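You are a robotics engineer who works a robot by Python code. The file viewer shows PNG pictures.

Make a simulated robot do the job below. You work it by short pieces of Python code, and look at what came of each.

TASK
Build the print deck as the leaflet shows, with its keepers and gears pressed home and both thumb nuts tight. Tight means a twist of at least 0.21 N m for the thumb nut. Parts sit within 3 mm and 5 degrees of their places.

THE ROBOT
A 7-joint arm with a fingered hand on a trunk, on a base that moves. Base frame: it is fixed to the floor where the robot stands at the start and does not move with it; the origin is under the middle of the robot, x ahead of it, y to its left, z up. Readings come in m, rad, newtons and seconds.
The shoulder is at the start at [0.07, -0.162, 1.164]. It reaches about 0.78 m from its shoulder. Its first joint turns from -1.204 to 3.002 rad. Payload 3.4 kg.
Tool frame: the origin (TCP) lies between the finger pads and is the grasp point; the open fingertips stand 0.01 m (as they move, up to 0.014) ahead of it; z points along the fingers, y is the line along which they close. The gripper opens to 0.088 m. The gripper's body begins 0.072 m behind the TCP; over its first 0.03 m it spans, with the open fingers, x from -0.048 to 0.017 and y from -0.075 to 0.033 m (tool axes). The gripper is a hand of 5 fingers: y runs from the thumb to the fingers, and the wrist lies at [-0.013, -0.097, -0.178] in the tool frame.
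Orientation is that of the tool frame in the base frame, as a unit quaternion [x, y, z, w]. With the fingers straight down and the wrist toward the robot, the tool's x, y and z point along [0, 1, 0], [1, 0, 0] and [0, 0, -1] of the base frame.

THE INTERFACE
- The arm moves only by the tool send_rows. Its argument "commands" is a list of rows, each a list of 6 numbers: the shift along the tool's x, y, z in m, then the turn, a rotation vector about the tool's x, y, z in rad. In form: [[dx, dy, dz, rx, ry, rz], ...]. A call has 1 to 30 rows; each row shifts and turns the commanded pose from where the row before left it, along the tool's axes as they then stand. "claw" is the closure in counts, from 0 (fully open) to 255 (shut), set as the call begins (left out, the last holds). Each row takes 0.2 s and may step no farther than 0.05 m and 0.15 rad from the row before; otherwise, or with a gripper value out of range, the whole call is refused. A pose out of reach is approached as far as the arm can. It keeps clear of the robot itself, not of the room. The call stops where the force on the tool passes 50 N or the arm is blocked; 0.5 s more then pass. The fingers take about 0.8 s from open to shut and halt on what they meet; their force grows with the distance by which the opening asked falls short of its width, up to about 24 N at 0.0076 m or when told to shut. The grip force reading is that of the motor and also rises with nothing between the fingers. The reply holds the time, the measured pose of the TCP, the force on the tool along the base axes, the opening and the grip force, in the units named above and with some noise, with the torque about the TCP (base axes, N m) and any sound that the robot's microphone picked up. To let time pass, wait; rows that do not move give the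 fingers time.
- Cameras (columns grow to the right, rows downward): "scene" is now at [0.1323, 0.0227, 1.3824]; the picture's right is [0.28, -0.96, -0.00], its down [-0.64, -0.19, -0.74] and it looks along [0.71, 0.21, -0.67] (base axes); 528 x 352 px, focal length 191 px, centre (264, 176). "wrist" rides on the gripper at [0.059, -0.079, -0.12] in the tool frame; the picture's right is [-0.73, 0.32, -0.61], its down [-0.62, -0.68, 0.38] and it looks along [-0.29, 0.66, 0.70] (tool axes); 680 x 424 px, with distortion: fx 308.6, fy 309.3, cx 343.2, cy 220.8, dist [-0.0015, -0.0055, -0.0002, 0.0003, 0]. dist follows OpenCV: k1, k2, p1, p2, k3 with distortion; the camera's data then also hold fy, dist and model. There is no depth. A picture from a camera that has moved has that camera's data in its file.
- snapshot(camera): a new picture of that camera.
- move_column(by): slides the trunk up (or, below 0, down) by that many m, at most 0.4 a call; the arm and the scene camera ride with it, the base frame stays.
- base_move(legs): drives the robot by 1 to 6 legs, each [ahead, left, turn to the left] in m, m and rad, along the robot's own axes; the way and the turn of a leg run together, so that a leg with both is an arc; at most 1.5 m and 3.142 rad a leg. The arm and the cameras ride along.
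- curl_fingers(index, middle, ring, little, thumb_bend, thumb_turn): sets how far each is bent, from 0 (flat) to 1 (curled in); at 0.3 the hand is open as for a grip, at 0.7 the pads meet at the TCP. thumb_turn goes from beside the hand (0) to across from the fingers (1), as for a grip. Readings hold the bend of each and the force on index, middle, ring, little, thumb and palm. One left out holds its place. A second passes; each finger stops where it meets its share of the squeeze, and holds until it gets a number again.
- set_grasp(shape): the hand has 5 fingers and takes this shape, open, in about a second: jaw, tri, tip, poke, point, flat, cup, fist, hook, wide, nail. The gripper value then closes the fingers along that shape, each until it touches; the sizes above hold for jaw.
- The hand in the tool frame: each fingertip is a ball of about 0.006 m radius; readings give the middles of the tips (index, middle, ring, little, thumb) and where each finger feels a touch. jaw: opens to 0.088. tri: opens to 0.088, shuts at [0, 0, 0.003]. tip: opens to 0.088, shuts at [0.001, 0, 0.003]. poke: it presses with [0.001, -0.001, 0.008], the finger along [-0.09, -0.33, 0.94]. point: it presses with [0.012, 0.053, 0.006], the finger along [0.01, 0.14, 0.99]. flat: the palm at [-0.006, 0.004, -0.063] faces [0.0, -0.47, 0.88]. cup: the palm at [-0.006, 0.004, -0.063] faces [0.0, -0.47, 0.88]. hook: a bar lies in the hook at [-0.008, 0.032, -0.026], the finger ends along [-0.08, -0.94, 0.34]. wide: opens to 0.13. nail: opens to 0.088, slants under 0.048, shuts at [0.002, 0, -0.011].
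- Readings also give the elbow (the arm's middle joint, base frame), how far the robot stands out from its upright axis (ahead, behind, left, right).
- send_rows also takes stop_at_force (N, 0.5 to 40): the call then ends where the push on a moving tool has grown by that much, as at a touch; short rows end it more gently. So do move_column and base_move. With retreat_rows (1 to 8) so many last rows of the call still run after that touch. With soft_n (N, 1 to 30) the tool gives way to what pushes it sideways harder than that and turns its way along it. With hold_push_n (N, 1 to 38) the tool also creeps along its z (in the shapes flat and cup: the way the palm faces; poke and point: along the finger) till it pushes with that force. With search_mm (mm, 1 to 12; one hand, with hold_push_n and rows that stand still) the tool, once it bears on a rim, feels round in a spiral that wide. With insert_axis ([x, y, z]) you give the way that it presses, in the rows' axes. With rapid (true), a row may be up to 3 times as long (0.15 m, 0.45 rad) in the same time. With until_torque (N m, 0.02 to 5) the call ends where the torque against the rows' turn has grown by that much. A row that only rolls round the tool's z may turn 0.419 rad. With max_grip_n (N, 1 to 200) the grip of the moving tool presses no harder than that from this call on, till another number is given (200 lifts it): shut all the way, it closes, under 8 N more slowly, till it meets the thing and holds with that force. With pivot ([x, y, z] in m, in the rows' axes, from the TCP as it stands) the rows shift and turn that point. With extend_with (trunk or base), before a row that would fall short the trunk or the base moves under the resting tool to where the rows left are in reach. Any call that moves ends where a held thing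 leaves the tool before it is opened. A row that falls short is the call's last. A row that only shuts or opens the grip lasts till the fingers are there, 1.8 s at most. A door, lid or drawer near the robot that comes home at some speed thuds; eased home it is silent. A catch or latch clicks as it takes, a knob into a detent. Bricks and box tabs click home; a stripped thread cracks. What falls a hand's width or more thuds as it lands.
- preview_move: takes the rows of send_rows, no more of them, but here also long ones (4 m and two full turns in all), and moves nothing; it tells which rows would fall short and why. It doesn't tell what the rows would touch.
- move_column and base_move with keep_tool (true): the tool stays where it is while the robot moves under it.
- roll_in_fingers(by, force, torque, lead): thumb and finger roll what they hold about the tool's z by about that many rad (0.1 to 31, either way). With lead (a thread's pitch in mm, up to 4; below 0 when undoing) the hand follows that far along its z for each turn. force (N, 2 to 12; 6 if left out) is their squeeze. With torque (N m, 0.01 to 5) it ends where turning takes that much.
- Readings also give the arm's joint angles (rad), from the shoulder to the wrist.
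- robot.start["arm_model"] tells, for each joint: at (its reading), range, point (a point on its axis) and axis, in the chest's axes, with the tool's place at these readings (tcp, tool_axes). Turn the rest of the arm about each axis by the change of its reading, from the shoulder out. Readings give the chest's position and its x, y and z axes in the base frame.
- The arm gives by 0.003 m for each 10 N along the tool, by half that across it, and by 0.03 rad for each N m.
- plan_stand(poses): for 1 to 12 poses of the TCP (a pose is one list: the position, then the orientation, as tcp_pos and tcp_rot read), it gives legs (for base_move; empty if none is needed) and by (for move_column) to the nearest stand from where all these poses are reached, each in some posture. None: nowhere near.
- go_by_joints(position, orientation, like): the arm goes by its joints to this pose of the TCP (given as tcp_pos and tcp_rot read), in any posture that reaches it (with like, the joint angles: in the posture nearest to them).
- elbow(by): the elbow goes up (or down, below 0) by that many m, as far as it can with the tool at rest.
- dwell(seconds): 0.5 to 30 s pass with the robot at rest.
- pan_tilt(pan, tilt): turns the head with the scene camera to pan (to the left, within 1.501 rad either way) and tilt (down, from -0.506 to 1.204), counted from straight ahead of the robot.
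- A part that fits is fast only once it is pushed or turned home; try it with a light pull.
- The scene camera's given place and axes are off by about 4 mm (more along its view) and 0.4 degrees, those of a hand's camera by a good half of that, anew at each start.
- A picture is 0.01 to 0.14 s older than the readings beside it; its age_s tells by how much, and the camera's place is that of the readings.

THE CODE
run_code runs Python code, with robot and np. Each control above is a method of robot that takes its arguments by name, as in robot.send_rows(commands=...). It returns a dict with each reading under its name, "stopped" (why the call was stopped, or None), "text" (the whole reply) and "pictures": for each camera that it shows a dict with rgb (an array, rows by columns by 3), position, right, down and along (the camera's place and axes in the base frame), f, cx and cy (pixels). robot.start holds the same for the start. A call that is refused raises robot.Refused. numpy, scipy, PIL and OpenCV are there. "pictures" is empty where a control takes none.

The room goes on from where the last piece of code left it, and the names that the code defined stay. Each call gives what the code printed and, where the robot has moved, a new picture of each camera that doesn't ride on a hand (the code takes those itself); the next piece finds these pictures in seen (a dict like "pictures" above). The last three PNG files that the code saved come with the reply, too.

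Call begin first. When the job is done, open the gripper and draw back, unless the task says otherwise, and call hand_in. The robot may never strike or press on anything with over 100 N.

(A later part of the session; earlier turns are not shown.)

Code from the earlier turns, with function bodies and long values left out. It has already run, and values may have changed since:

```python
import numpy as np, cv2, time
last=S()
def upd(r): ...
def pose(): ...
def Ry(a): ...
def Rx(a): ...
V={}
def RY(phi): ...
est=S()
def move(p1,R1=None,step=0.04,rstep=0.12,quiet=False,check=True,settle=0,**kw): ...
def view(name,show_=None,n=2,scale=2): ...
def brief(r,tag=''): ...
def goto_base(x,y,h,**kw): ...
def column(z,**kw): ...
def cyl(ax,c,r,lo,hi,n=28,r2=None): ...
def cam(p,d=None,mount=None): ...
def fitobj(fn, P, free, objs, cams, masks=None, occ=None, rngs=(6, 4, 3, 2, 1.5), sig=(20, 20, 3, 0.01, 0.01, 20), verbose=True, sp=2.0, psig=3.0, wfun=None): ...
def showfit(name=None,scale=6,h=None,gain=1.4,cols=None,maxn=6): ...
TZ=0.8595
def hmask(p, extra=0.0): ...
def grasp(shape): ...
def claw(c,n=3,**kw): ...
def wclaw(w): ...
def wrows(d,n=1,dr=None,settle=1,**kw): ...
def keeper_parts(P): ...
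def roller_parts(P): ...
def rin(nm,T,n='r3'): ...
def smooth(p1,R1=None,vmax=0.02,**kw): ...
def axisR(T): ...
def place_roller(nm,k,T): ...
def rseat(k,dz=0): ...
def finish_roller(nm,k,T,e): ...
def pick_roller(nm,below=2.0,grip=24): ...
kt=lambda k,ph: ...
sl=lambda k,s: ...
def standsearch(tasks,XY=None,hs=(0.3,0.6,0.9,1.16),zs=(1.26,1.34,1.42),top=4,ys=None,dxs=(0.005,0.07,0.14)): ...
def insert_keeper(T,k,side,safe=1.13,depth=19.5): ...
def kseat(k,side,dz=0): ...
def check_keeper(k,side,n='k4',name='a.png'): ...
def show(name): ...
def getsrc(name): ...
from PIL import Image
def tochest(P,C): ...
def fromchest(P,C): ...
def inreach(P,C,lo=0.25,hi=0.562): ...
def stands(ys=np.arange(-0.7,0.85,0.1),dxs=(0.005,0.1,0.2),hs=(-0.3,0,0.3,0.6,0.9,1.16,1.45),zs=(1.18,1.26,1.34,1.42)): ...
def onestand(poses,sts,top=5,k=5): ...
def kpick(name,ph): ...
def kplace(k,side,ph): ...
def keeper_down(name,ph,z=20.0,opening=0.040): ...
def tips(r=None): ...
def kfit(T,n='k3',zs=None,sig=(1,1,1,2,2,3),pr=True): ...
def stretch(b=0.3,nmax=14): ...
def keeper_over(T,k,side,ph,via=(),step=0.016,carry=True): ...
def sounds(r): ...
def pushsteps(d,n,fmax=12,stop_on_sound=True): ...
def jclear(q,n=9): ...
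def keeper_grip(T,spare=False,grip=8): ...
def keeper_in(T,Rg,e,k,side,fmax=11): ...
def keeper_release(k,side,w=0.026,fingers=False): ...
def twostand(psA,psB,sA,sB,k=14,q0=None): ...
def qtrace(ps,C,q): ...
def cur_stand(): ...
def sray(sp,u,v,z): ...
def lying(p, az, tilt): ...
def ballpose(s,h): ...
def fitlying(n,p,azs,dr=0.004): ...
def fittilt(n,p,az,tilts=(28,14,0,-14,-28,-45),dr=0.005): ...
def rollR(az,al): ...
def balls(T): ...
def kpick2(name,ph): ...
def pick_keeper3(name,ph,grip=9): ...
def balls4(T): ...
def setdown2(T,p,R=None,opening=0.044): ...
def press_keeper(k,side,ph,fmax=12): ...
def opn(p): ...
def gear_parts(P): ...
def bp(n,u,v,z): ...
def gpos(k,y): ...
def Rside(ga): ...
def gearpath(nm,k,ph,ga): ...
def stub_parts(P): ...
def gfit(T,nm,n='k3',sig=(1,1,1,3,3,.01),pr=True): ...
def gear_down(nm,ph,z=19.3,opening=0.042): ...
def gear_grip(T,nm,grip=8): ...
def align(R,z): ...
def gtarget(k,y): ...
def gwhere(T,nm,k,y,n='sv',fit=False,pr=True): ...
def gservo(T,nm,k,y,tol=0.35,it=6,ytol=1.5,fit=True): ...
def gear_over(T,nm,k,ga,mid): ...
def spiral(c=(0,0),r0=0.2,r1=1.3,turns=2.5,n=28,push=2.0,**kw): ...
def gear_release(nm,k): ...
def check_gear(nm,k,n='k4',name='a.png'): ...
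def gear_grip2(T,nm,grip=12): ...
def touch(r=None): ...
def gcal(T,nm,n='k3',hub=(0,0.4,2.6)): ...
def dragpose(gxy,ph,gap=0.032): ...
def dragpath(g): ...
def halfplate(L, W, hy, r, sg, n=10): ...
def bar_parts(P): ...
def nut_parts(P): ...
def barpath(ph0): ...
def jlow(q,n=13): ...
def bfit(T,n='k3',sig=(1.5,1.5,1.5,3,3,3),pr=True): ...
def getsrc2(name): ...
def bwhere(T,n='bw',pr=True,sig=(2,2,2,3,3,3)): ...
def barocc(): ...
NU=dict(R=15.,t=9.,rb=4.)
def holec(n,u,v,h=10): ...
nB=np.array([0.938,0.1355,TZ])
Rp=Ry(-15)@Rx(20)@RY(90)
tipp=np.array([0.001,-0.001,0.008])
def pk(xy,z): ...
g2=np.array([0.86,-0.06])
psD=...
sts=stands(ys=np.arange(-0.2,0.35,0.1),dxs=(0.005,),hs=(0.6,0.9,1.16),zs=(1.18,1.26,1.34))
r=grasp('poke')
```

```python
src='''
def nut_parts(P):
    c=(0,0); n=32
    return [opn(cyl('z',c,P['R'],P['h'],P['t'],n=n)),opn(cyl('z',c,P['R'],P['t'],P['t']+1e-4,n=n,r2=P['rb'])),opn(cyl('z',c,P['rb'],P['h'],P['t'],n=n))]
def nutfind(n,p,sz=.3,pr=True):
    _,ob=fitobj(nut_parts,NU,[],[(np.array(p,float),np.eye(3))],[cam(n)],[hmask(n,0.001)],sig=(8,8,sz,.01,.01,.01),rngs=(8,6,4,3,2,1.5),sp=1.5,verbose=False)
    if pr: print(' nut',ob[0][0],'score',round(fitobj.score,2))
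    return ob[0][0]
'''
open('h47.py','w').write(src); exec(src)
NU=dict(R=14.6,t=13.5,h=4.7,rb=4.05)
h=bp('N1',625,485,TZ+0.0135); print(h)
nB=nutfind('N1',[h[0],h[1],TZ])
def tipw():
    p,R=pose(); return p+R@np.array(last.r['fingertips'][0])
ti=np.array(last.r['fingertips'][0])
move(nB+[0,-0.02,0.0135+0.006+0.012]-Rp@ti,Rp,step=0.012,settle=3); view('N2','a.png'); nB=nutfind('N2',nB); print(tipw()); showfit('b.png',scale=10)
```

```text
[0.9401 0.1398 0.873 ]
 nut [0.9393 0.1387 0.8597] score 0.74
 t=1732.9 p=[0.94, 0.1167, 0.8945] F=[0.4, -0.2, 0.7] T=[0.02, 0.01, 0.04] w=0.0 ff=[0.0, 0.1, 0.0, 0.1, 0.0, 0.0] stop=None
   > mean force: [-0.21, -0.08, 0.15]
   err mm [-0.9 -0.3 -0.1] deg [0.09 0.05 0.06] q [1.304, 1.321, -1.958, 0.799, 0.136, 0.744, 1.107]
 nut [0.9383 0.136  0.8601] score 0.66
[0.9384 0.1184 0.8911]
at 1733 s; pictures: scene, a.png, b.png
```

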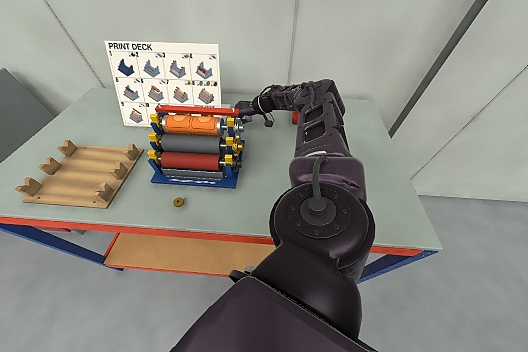

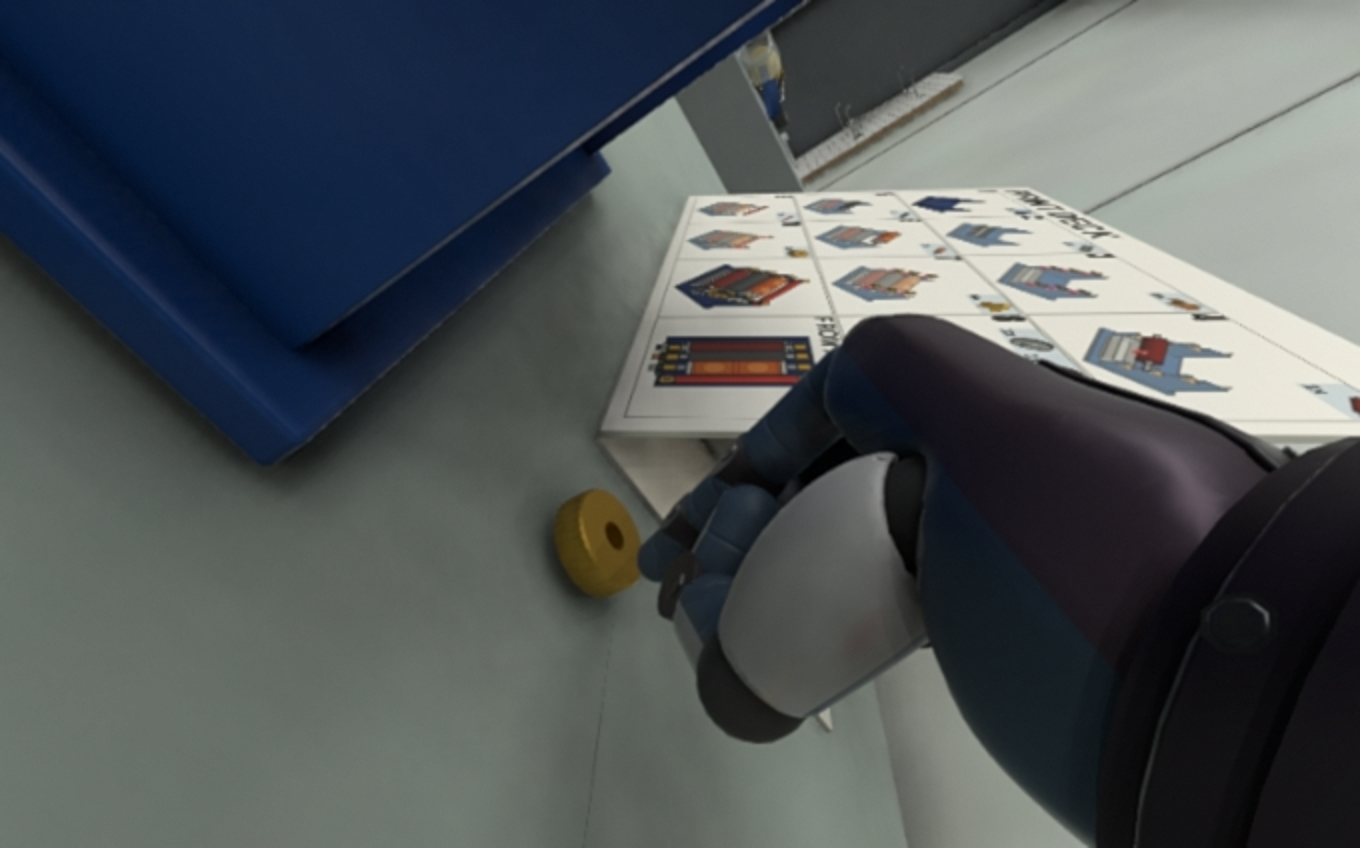

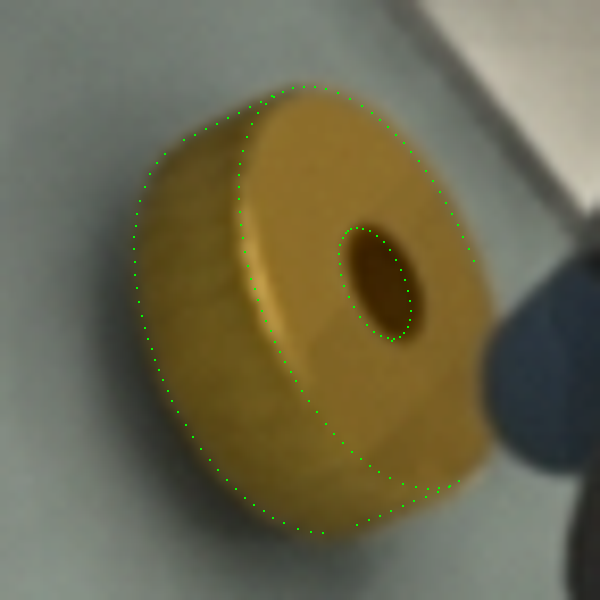

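```python
names=['B3','S1','S4','N1','N2']
cs=[cam(n) for n in names]; ms=[hmask(n,0.001) for n in names]
hp={'B3':(384.4,464.6),'S1':(22.4,83),'S4':(244,222),'N1':(625,485),'N2':(614,535)}
for z in (0.013,0.014,0.015,0.016): print(z,[bp(n,*hp[n],TZ+z)[:2] for n in names])
o=[(bp(n,*hp[n],TZ+.0145)-[0,0,.0145],np.eye(3)) for n in names]
Q,ob=fitobj(nut_parts,dict(R=15.,t=14.5,h=5.,rb=4.),['R','t','h','rb'],o,cs,ms,sig=(1,1,.5,.01,.01,.01),pair=True,rngs=(3,2,1.5,1.5),sp=1.5)
print([o[0] for o in ob],fitobj.sd[:4]); showfit('a.png',scale=12)
```

```text
0.013 [array([0.9396, 0.1355]), array([0.9366, 0.1364]), array([0.9378, 0.1376]), array([0.9405, 0.1407]), array([0.9403, 0.1388])]
0.014 [array([0.9391, 0.1354]), array([0.9353, 0.1347]), array([0.9371, 0.136 ]), array([0.9396, 0.1389]), array([0.9394, 0.1372])]
0.015 [array([0.9386, 0.1354]), array([0.9341, 0.133 ]), array([0.9364, 0.1345]), array([0.9388, 0.1371]), array([0.9385, 0.1357])]
0.016 [array([0.9381, 0.1353]), array([0.9328, 0.1313]), array([0.9357, 0.1329]), array([0.9379, 0.1353]), array([0.9376, 0.1342])]
 fit score 0.86 [(223, 0.27), (243, 0.3), (221, 0.28), (222, 0.36), (257, 0.33)] {'R': 14.87, 't': 14.61, 'h': 5.8, 'rb': 3.95}
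[array([0.9387, 0.1349, 0.8592]), array([0.9365, 0.1339, 0.86  ]), array([0.9365, 0.1352, 0.8594]), array([0.9386, 0.1372, 0.8593]), array([0.9382, 0.1355, 0.8595])] [0.0629 0.3544 0.3797 0.1084]
at 1733 s; pictures: a.png
```

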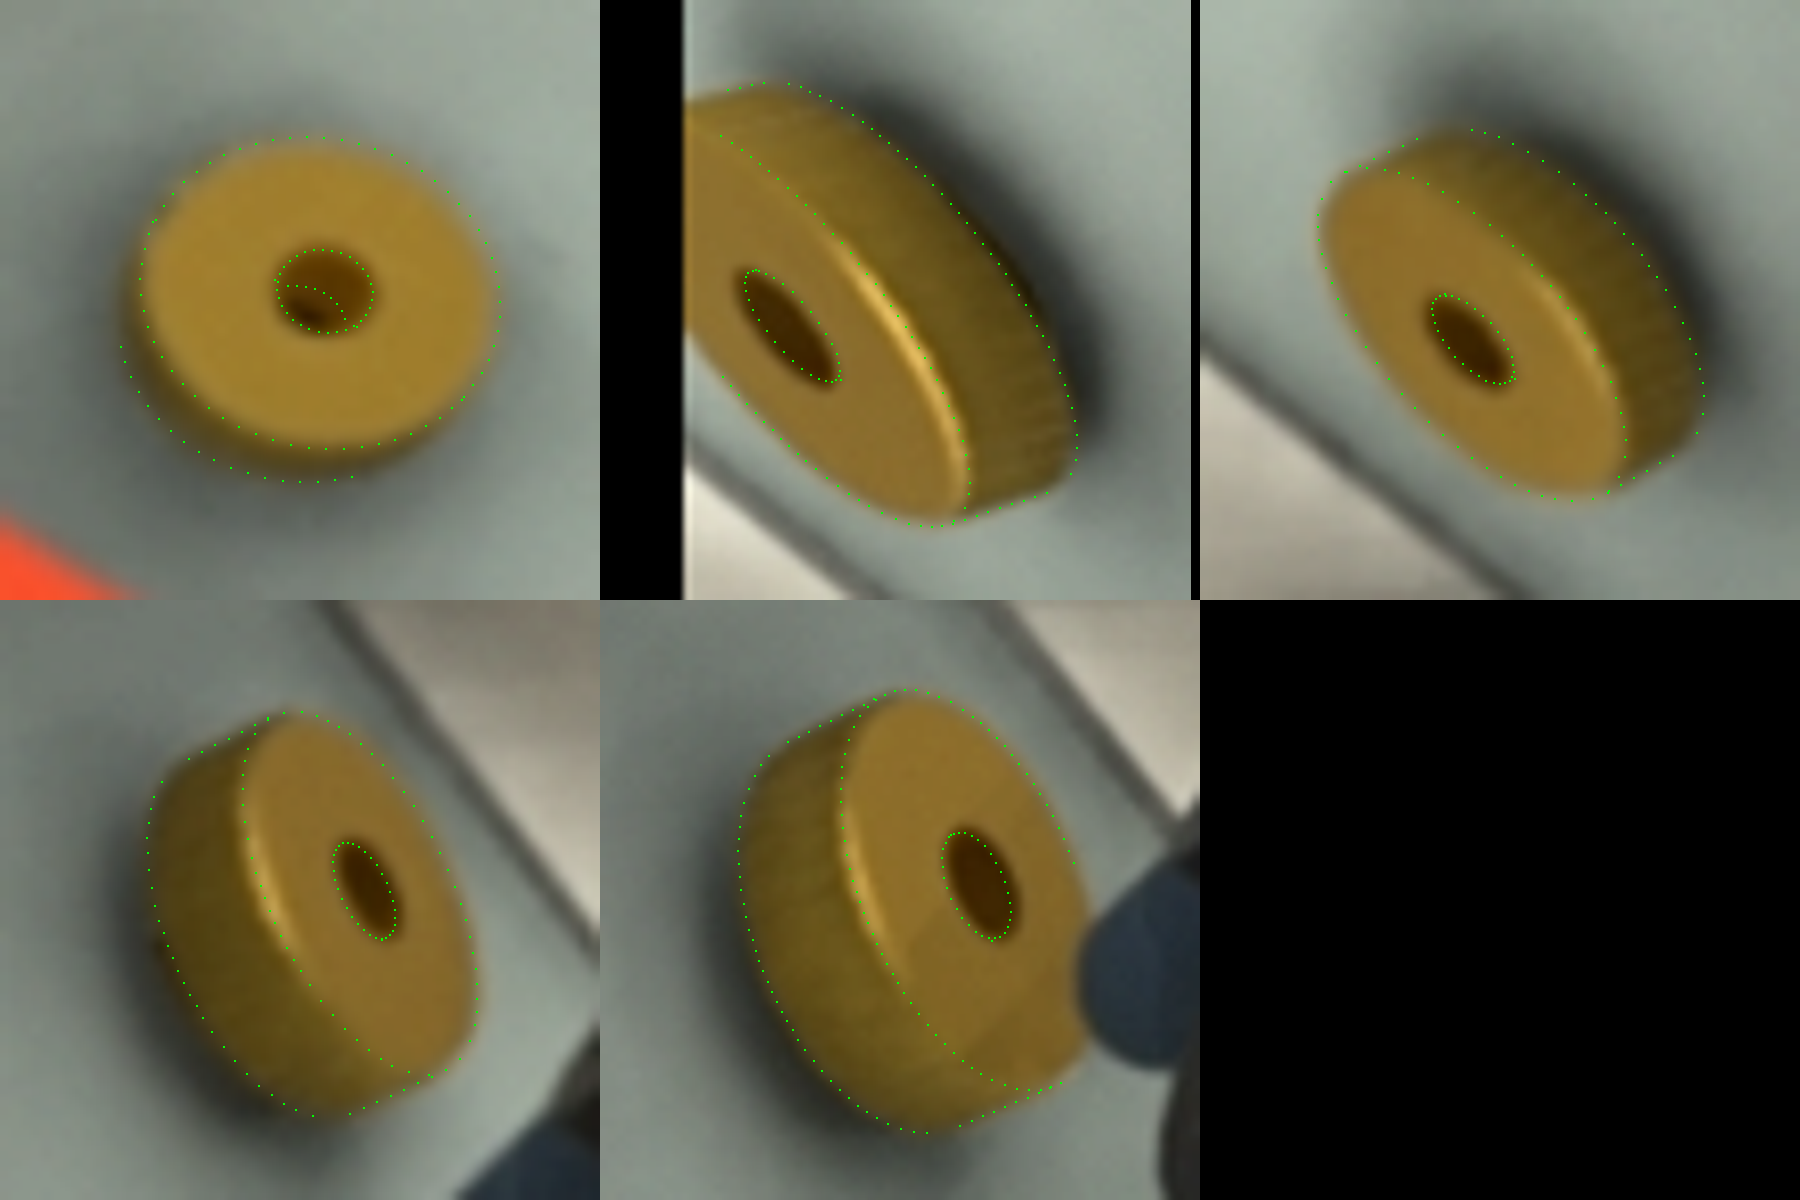

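```python
NU=dict(R=14.95,t=14.8,h=5.8,rb=4.0)
nB=np.array([0.9382,0.1355,TZ])
d=(nB+[0,0,0.0148+0.006+0.004]-tipw())*1000; wrows(d,n=3,settle=3); print(tipw())
d=(nB+[0,0,0.0148+0.006+0.002]-tipw())*1000; wrows(d,n=1,settle=2); print(tipw())
for i in range(8):
    r=wrows([0,0,-1],n=1,settle=3); print(tipw(),r['mean force'],r['finger forces'],r['touch'][0])
    if r['mean force'][2]>2.0: break
view('k3','a.png')
```

```text
[0.9391 0.1346 0.8832]
[0.9385 0.1362 0.8839]
Traceback (most recent call last):
  File "code290", line 6, in <module>
    r=wrows([0,0,-1],n=1,settle=3); print(tipw(),r['mean force'],r['finger forces'],r['touch'][0])
                                                                                    ~^^^^^^^^^
KeyError: 'touch'
at 1736 s; pictures: scene
```

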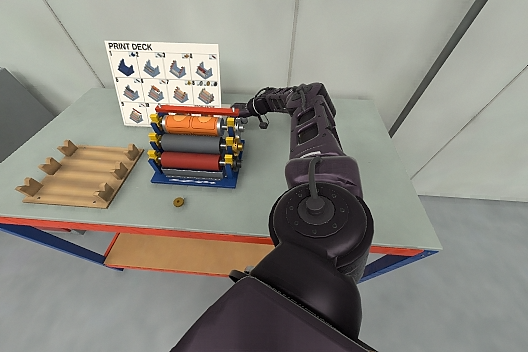

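```python
for i in range(8):
    r=wrows([0,0,-1],n=1,settle=3); print(tipw(),r['mean force'],r['finger forces'],r.get('touch'))
    if r['mean force'][2]>2.0: break
view('k3','a.png')
```

```text
[0.9373 0.1357 0.8809] [-0.37, 0.1, 0.08] [0.0, 0.0, 0.1, 0.0, 0.0, 0.1] None
[0.939  0.1372 0.8803] [0.03, 0.13, 0.01] [0.1, 0.0, 0.1, 0.0, 0.1, 0.0] None
[0.9381 0.1366 0.8799] [0.18, -0.21, 1.29] [1.7, 0.0, 0.1, 0.0, 0.0, 0.0] [[0.0038, 0.0035, 0.0081], None, None, None, None]
[0.9373 0.1359 0.8793] [-0.33, -0.22, 3.83] [4.6, 0.0, 0.0, 0.0, 0.0, 0.0] [[0.004, 0.0041, 0.0085], None, None, None, None]
at 1739 s; pictures: scene, a.png
```

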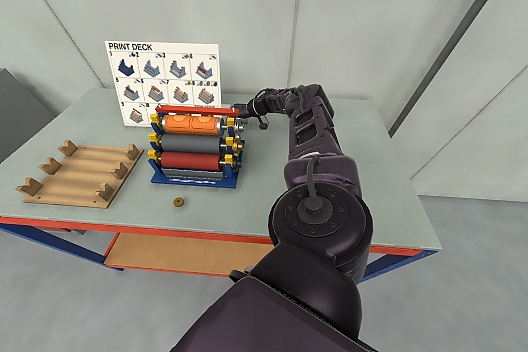

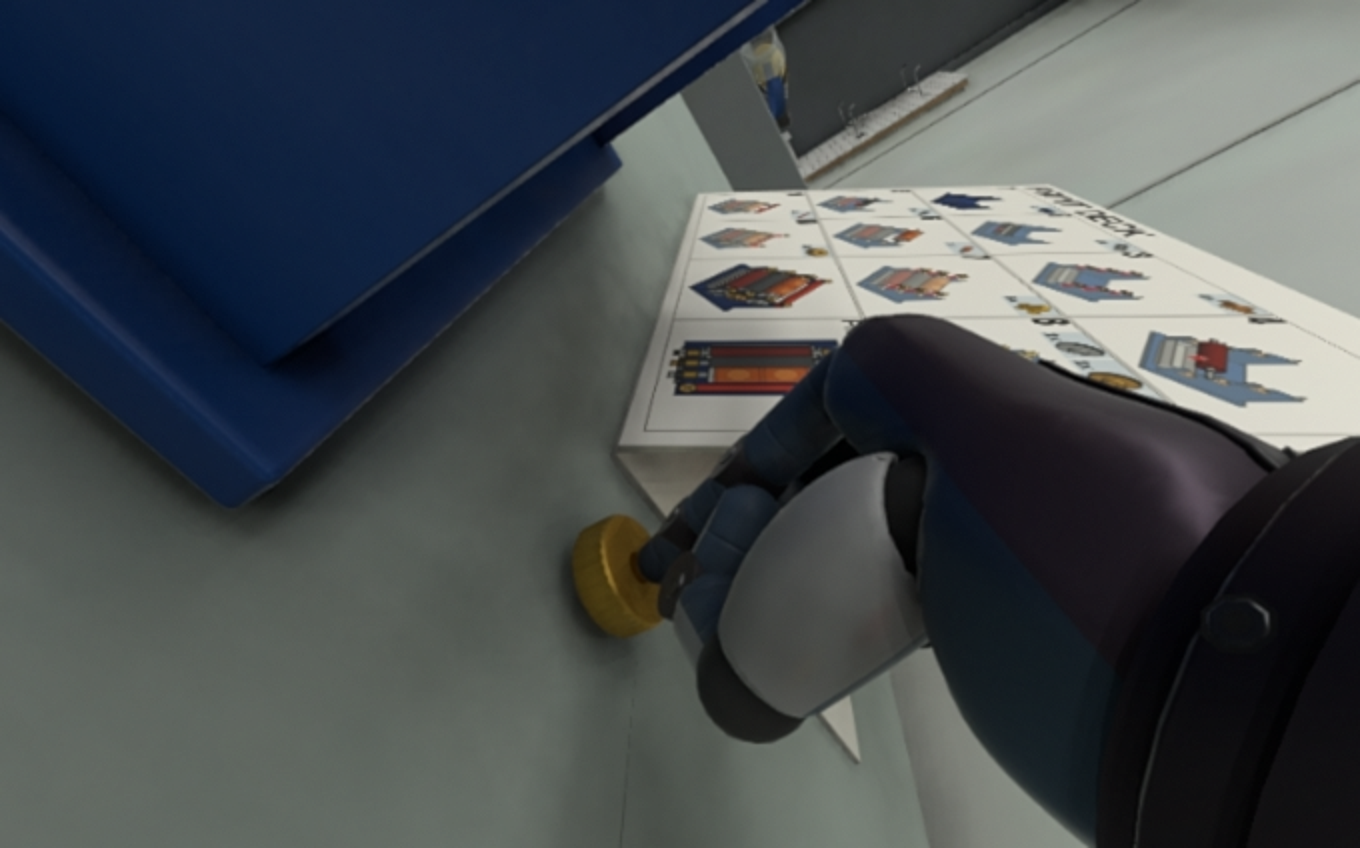

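```python
r=wrows([0,-40,0],n=12,settle=1,hold_push_n=3); brief(r); print(tipw()); view('k3','a.png')
```

```text
t=1742.3 p=[0.9389, 0.0947, 0.882] F=[0.2, 2.2, 2.4] T=[-0.02, 0.01, 0.01] w=0.0 ff=[3.3, 0.0, 0.1, 0.1, 0.0, 0.1] stop=None
   > touch: [[0.0019, -0.0026, 0.0049], -, -, -, -]
[0.9379 0.0946 0.8791]
at 1742 s; pictures: scene, a.png
```

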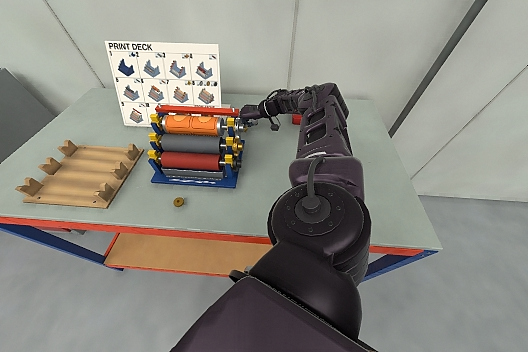

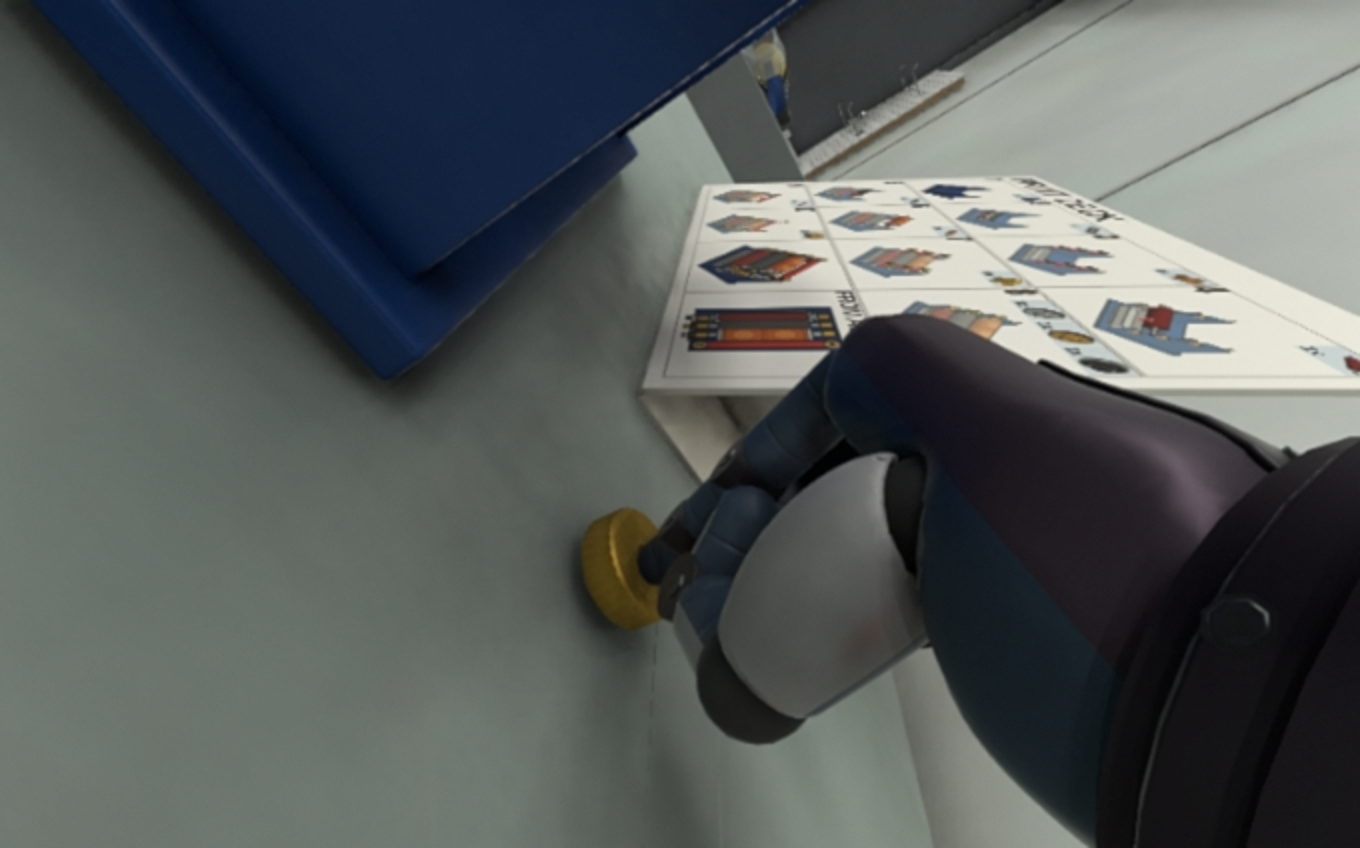

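```python
def nutchk():
    view('k3'); t=tipw()
    _,ob=fitobj(nut_parts,NU,[],[(np.array([t[0],t[1],TZ]),np.eye(3))],[cam('k3')],[hmask('k3',0.002)],sig=(5,5,.5,4,4,.01),rngs=(8,6,4,3,2,1.5),sp=1.5,verbose=False)
    print(' tip',t,'nut top-tip',((ob[0][0]+ob[0][1]@[0,0,0.0148]-t)*1000).round(1),'tilt',fitobj.x[3:5].round(1),'score',round(fitobj.score,2),last.r['contact_force'])
nutchk()
r=wrows([0,-30,0],n=10,settle=1,hold_push_n=3); nutchk(); showfit('a.png',scale=8)
```

```text
tip [0.9379 0.0946 0.8791] nut top-tip [ 1.2  3.8 -4.7] tilt [ 1. -1.] score 0.89 [0.2, 2.2, 2.4]
 tip [0.9389 0.0671 0.8806] nut top-tip [ 2.2  5.  -6.1] tilt [ 2.1 -0.8] score 0.76 [0.2, 0.4, 2.5]
at 1745 s; pictures: scene, a.png
```

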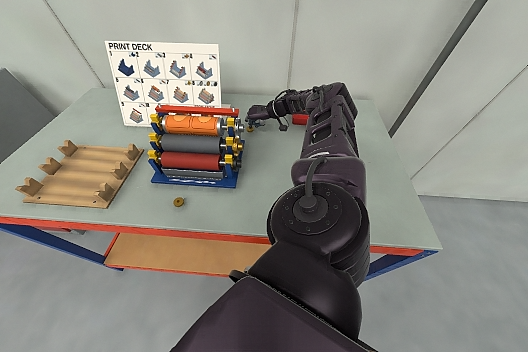

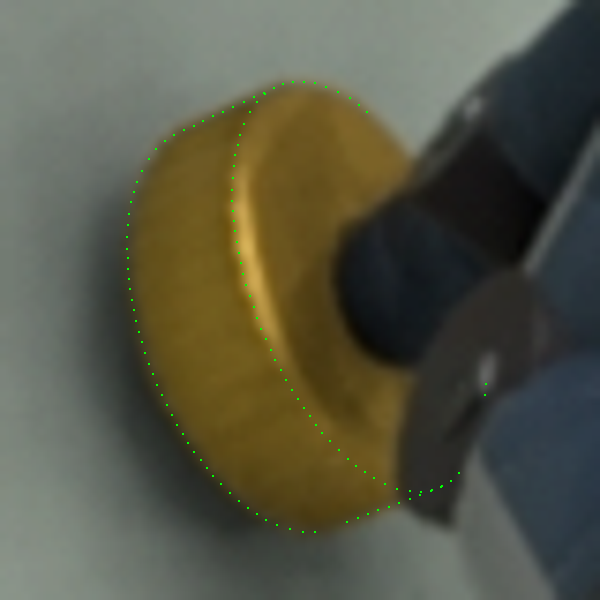

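```python
def reseat(dirn):
    wrows([0,0,4],n=1,settle=2); view('k3'); t=tipw()
    c=nutfind('k3',[t[0],t[1]+0.003,TZ])
    d=(c-np.r_[dirn,0]*0.002+[0,0,0.0148+0.006+0.001]-t)*1000; wrows(d,n=2,settle=2)
    for i in range(6):
        r=wrows([0,0,-0.8],n=1,settle=3)
        if r['mean force'][2]>1.5: break
    print(tipw(),r['mean force'])
dn=np.array([-0.35,-0.94])
reseat(dn)
r=wrows(np.r_[dn*45,0],n=14,settle=1,hold_push_n=3.5); nutchk()
```

```text
nut [0.9412 0.0716 0.8596] score 0.81
[0.9435 0.0751 0.8804] [1.38, 0.25, 2.26]
 tip [0.9292 0.0373 0.8789] nut top-tip [ 1.   3.  -4.8] tilt [ 0.5 -1.2] score 0.81 [-0.3, 2.0, 4.6]
at 1752 s; pictures: scene
```

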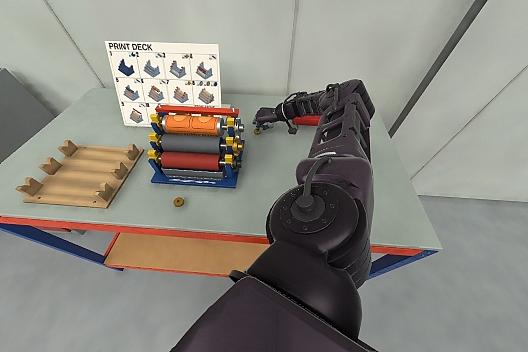

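```python
dn=np.array([-0.5,-0.87])
for k in range(2):
    reseat(dn)
    r=wrows(np.r_[dn*42,0],n=14,settle=1,hold_push_n=3.5); nutchk()
wrows([0,0,6],n=1,settle=2); view('k3'); t=tipw(); nB=nutfind('k3',[t[0],t[1]+0.003,TZ])
wrows([0,0,50],n=4,settle=1)
```

```text
nut [0.9298 0.0367 0.8595] score 0.79
[0.9309 0.0359 0.8795] [0.02, -0.08, 3.83]
 tip [0.9122 0.0044 0.8776] nut top-tip [ 0.4  1.4 -3.4] tilt [-2.  -2.5] score 0.64 [-0.3, 1.2, 4.3]
 nut [0.9117 0.0022 0.8594] score 0.77
[0.9143 0.0027 0.8809] [-0.37, 0.15, 1.96]
 tip [ 0.8954 -0.0343  0.8743] nut top-tip [3.  1.8 0. ] tilt [0.3 1.8] score 0.21 [-0.1, -0.7, 0.2]
 nut [ 0.8973 -0.0308  0.8596] score 0.31
at 1773 s; pictures: scene
```

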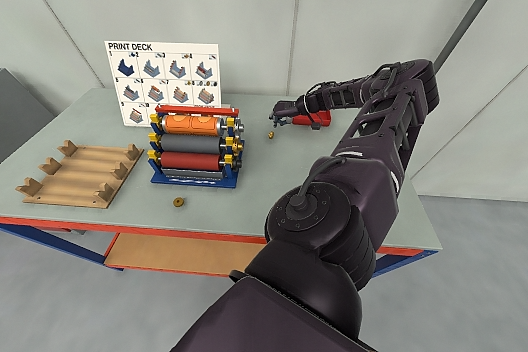

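```python
old=Image.fromarray(V['k3']['rgb']).resize((1360,848),Image.BICUBIC); old.save('b.png')
view('N3','a.png')
```

```text
at 1773 s; pictures: b.png, a.png
```

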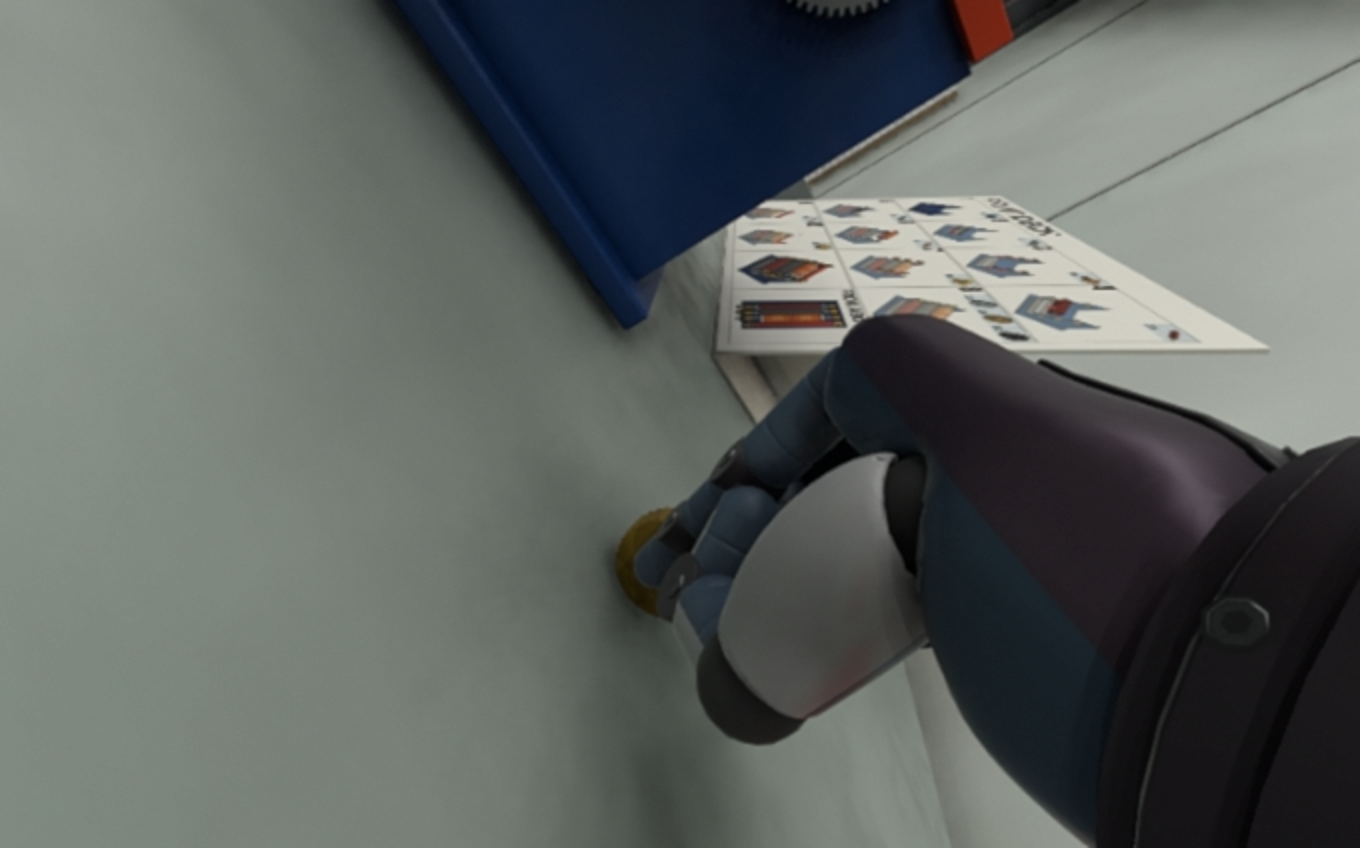

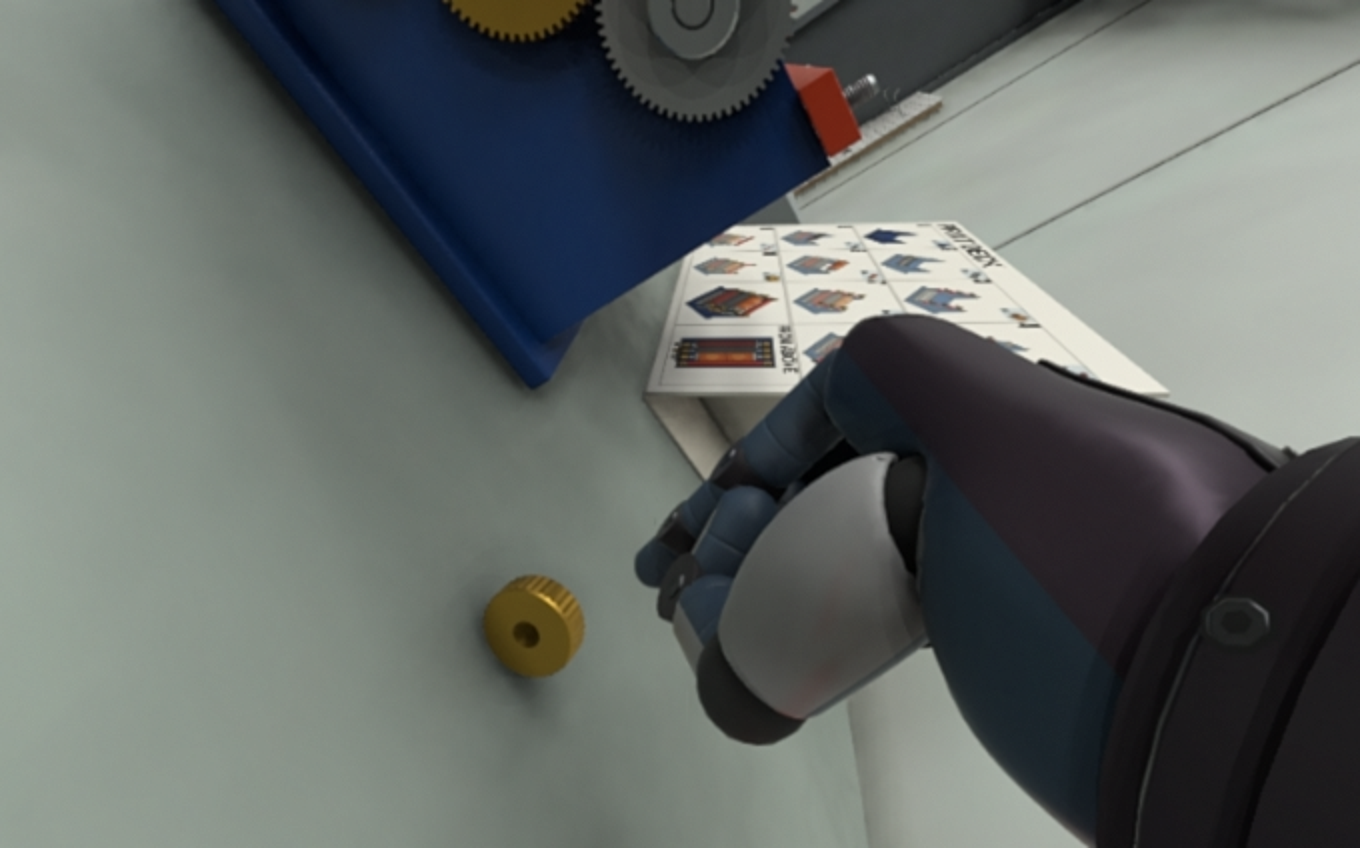

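```python
upd(robot.dwell(seconds=1.5)); view('N4'); print(np.abs(V['N4']['rgb'].astype(float)-V['N3']['rgb'])[280:350,235:300].mean())
h=bp('N4',526,634,TZ+0.015); print(h)
res=[]
for az in (200,220,240,260,280):
    a=np.array([np.cos(np.radians(az)),np.sin(np.radians(az)),0]); R0=np.c_[np.cross([0,0,1],a),[0,0,1],a]
    _,ob=fitobj(nut_parts,NU,[],[(h-a*0.0148,R0)],[cam('N4')],[hmask('N4',0.001)],sig=(5,5,.4,1,1,15),rngs=(6,4,3,2,1.5),sp=1.5,verbose=False)
    res.append((fitobj.score,ob[0],fitobj.SS)); print(az,round(fitobj.score,2),ob[0][0],ob[0][1][:,2])
sc,nob,fitobj.SS=max(res,key=lambda a:a[0]); showfit('a.png',scale=10)
```

```text
9.646739926739926
[ 0.9057 -0.0264  0.8745]
200 0.75 [ 0.9115 -0.0117  0.8741] [-0.3815 -0.924  -0.0257]
220 0.75 [ 0.9113 -0.0115  0.8741] [-0.3637 -0.9311 -0.0282]
240 0.83 [ 0.911  -0.0113  0.8741] [-0.3425 -0.939  -0.0325]
260 0.86 [ 0.9103 -0.0113  0.8743] [-0.2906 -0.9558 -0.0441]
280 0.88 [ 0.9103 -0.0113  0.8743] [-0.2872 -0.9568 -0.0444]
at 1774 s; pictures: scene, a.png
```

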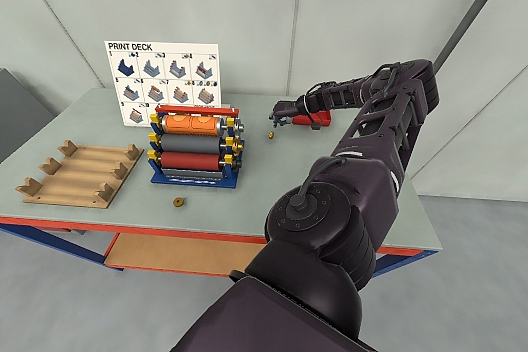

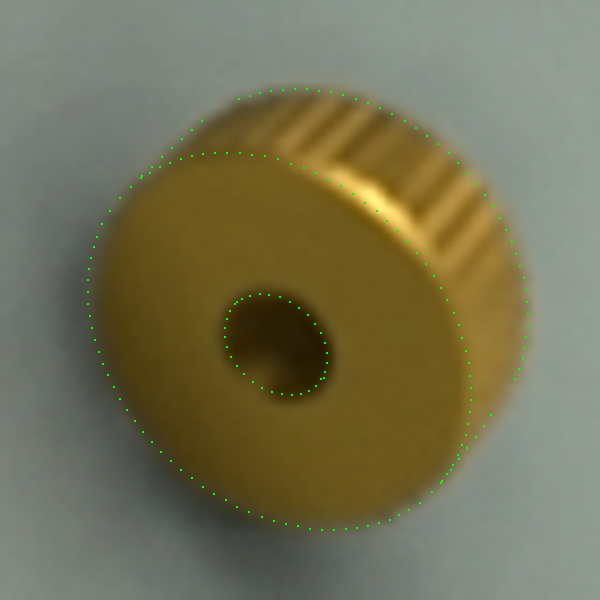

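```python
move([0.90,-0.06,0.93],RY(10),step=0.02,rstep=0.1,settle=3); view('N5','a.png')
_,ob=fitobj(nut_parts,NU,[],[nob],[cam('N5')],[hmask('N5',0.001)],sig=(5,5,.4,1,1,15),rngs=(8,6,4,3,2,1.5),sp=1.5); print(ob[0][0],ob[0][1][:,2]); showfit('b.png',scale=12,h=30)
```

```text
t=1778.0 p=[0.8986, -0.0596, 0.9295] F=[-0.3, -0.9, 0.5] T=[0.0, -0.02, -0.01] w=0.0 ff=[0.0, 0.1, 0.0, 0.0, 0.1, 0.0] stop=None
   > mean force: [-0.21, -0.38, 0.09]
   err mm [-1.4  0.4 -0.5] deg [ 0.16  0.01 -0.02] q [0.059, 2.019, -0.929, 1.724, 0.96, -0.433, 1.642]
 fit score 0.7 [(155, 0.41)] {}
[ 0.9099 -0.0119  0.8742] [-0.3071 -0.9513 -0.0276]
at 1778 s; pictures: scene, a.png, b.png
```

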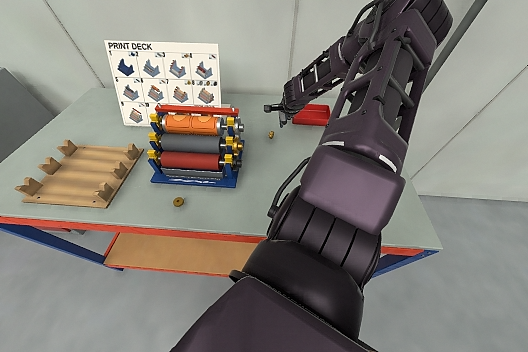

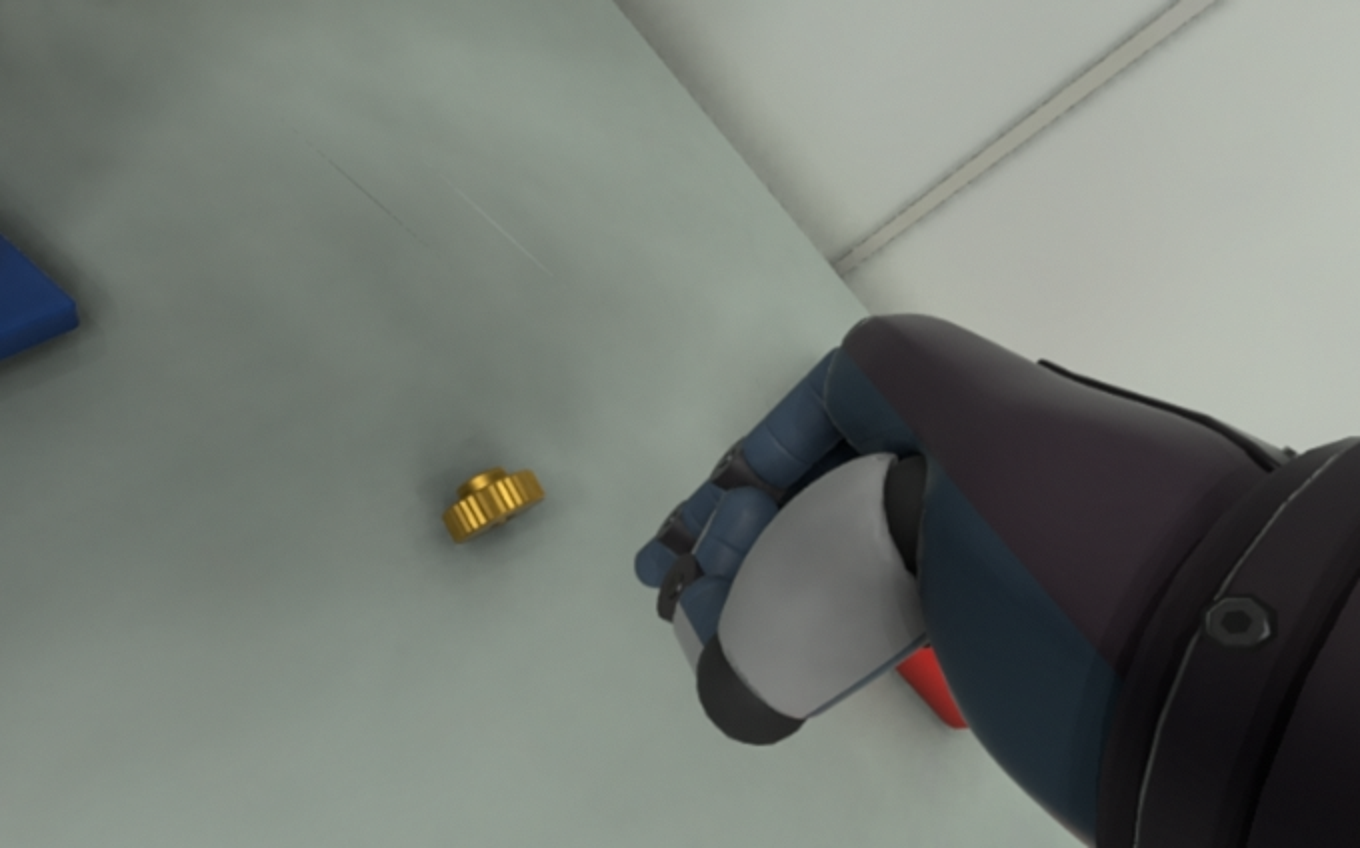

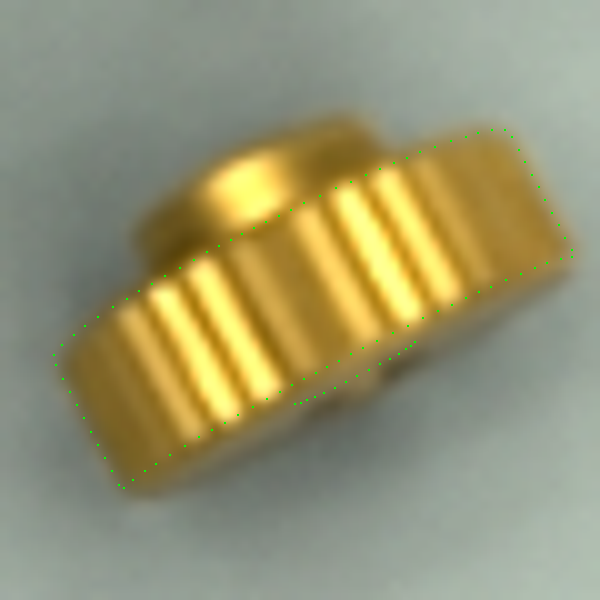

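```python
nob=ob[0]; ax=nob[1][:,2]*[1,1,0]; ax/=np.linalg.norm(ax); fc=nob[0]+nob[1][:,2]*0.0148; fc[2]=TZ+0.0245
ti=np.array(last.r['fingertips'][0]); R=est.R
move(fc+ax*0.016+[0,0,0.025]-R@ti,R,step=0.02,settle=1,quiet=True)
move(fc+ax*0.016-R@ti,R,step=0.01,settle=3,quiet=True)
wrows((fc+ax*0.010-tipw())*1000,n=2,settle=2); print(tipw(),fc)
r=wrows(-ax*12,n=8,settle=4); brief(r); print(tipw()); view('k3','a.png')
```

```text
[ 0.9031 -0.0368  0.8823] [ 0.9054 -0.026   0.884 ]
 t=1783.6 p=[0.9076, -0.0268, 0.8839] F=[0.3, 0.0, -0.8] T=[-0.01, 0.01, -0.04] w=0.0 ff=[0.0, 0.0, 0.1, 0.1, 0.0, 0.0] stop=None
   > mean force: [0.24, -0.24, -0.19]
[ 0.9047 -0.025   0.882 ]
at 1784 s; pictures: scene, a.png
```

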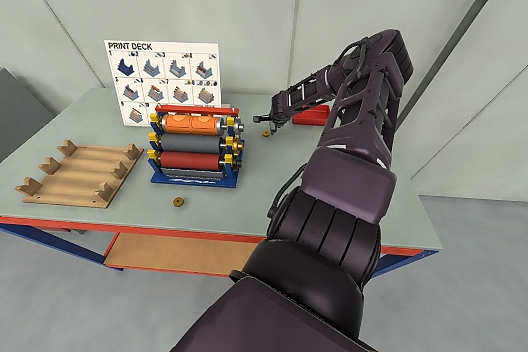

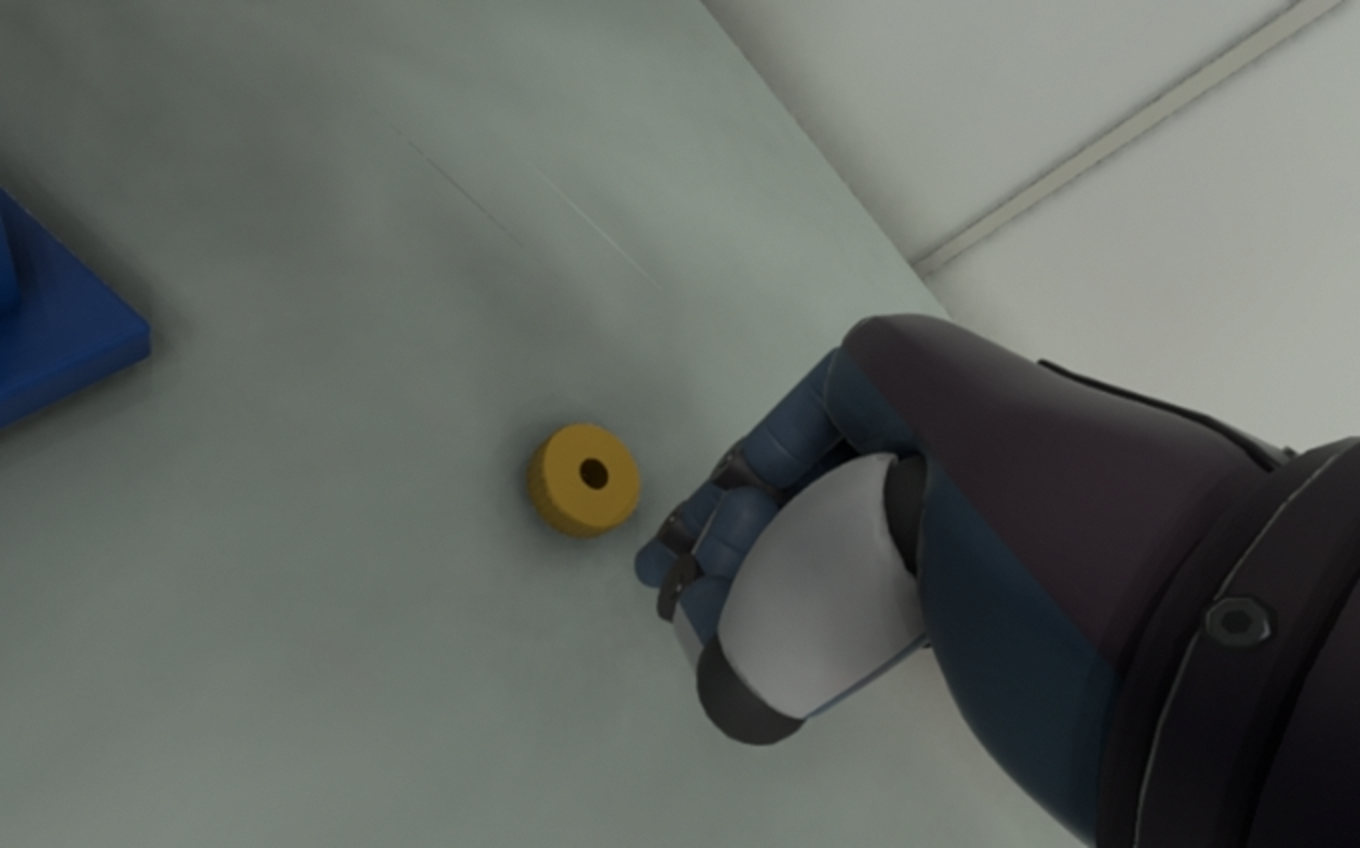

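```python
h=bp('k3',594,473,TZ+0.0148); nB=nutfind('k3',[h[0],h[1],TZ])
wrows([0,-10,45],n=4,settle=1)
move([0.905,-0.02,0.93],RY(48),step=0.02,rstep=0.1,settle=1)
r=grasp('tri'); r=claw(wclaw(0.046),n=5,max_grip_n=200); print(np.array(r['fingertips'])*1000,r['gripper_width'])
R=RY(48); move(nB+[0,0,0.04]-R@np.array([0.012,0,0]),R,step=0.015,settle=3); view('N6','a.png'); nB=nutfind('N6',nB)
```

```text
nut [0.917  0.0019 0.859 ] score 0.5
 t=1786.8 p=[0.9032, -0.0189, 0.9291] F=[0.5, 0.9, -0.5] T=[0.0, -0.04, -0.03] w=0.0 ff=[0.1, 0.1, 0.1, 0.0, 0.0, 0.1] stop=None
   err mm [-1.8  1.1 -0.9] deg [-0.17  0.19  0.16] q [-0.522, 2.176, -0.819, 1.492, 1.159, 0.387, 1.215]
[[  7.1  28.8   3.1]
 [ -6.7  29.2   3.3]
 [-20.8  -6.1 -46.2]
 [-29.8  -6.8 -52.4]
 [ -0.3 -29.7   2. ]] 0.0458
 t=1790.9 p=[0.9261, -0.0068, 0.8991] F=[0.1, -0.4, -0.1] T=[-0.01, -0.01, -0.01] w=0.0454 ff=[0.0, 0.0, 0.0, 0.1, 0.0, 0.0] stop=None
   > mean force: [0.05, 0.08, 0.08]
   err mm [ 0.2 -0.6  0.1] deg [-0.39  0.27  0.16] q [-0.745, 2.11, -0.635, 1.321, 1.108, 0.401, 1.306]
 nut [0.9168 0.0012 0.8586] score 0.79
at 1791 s; pictures: scene, a.png
```

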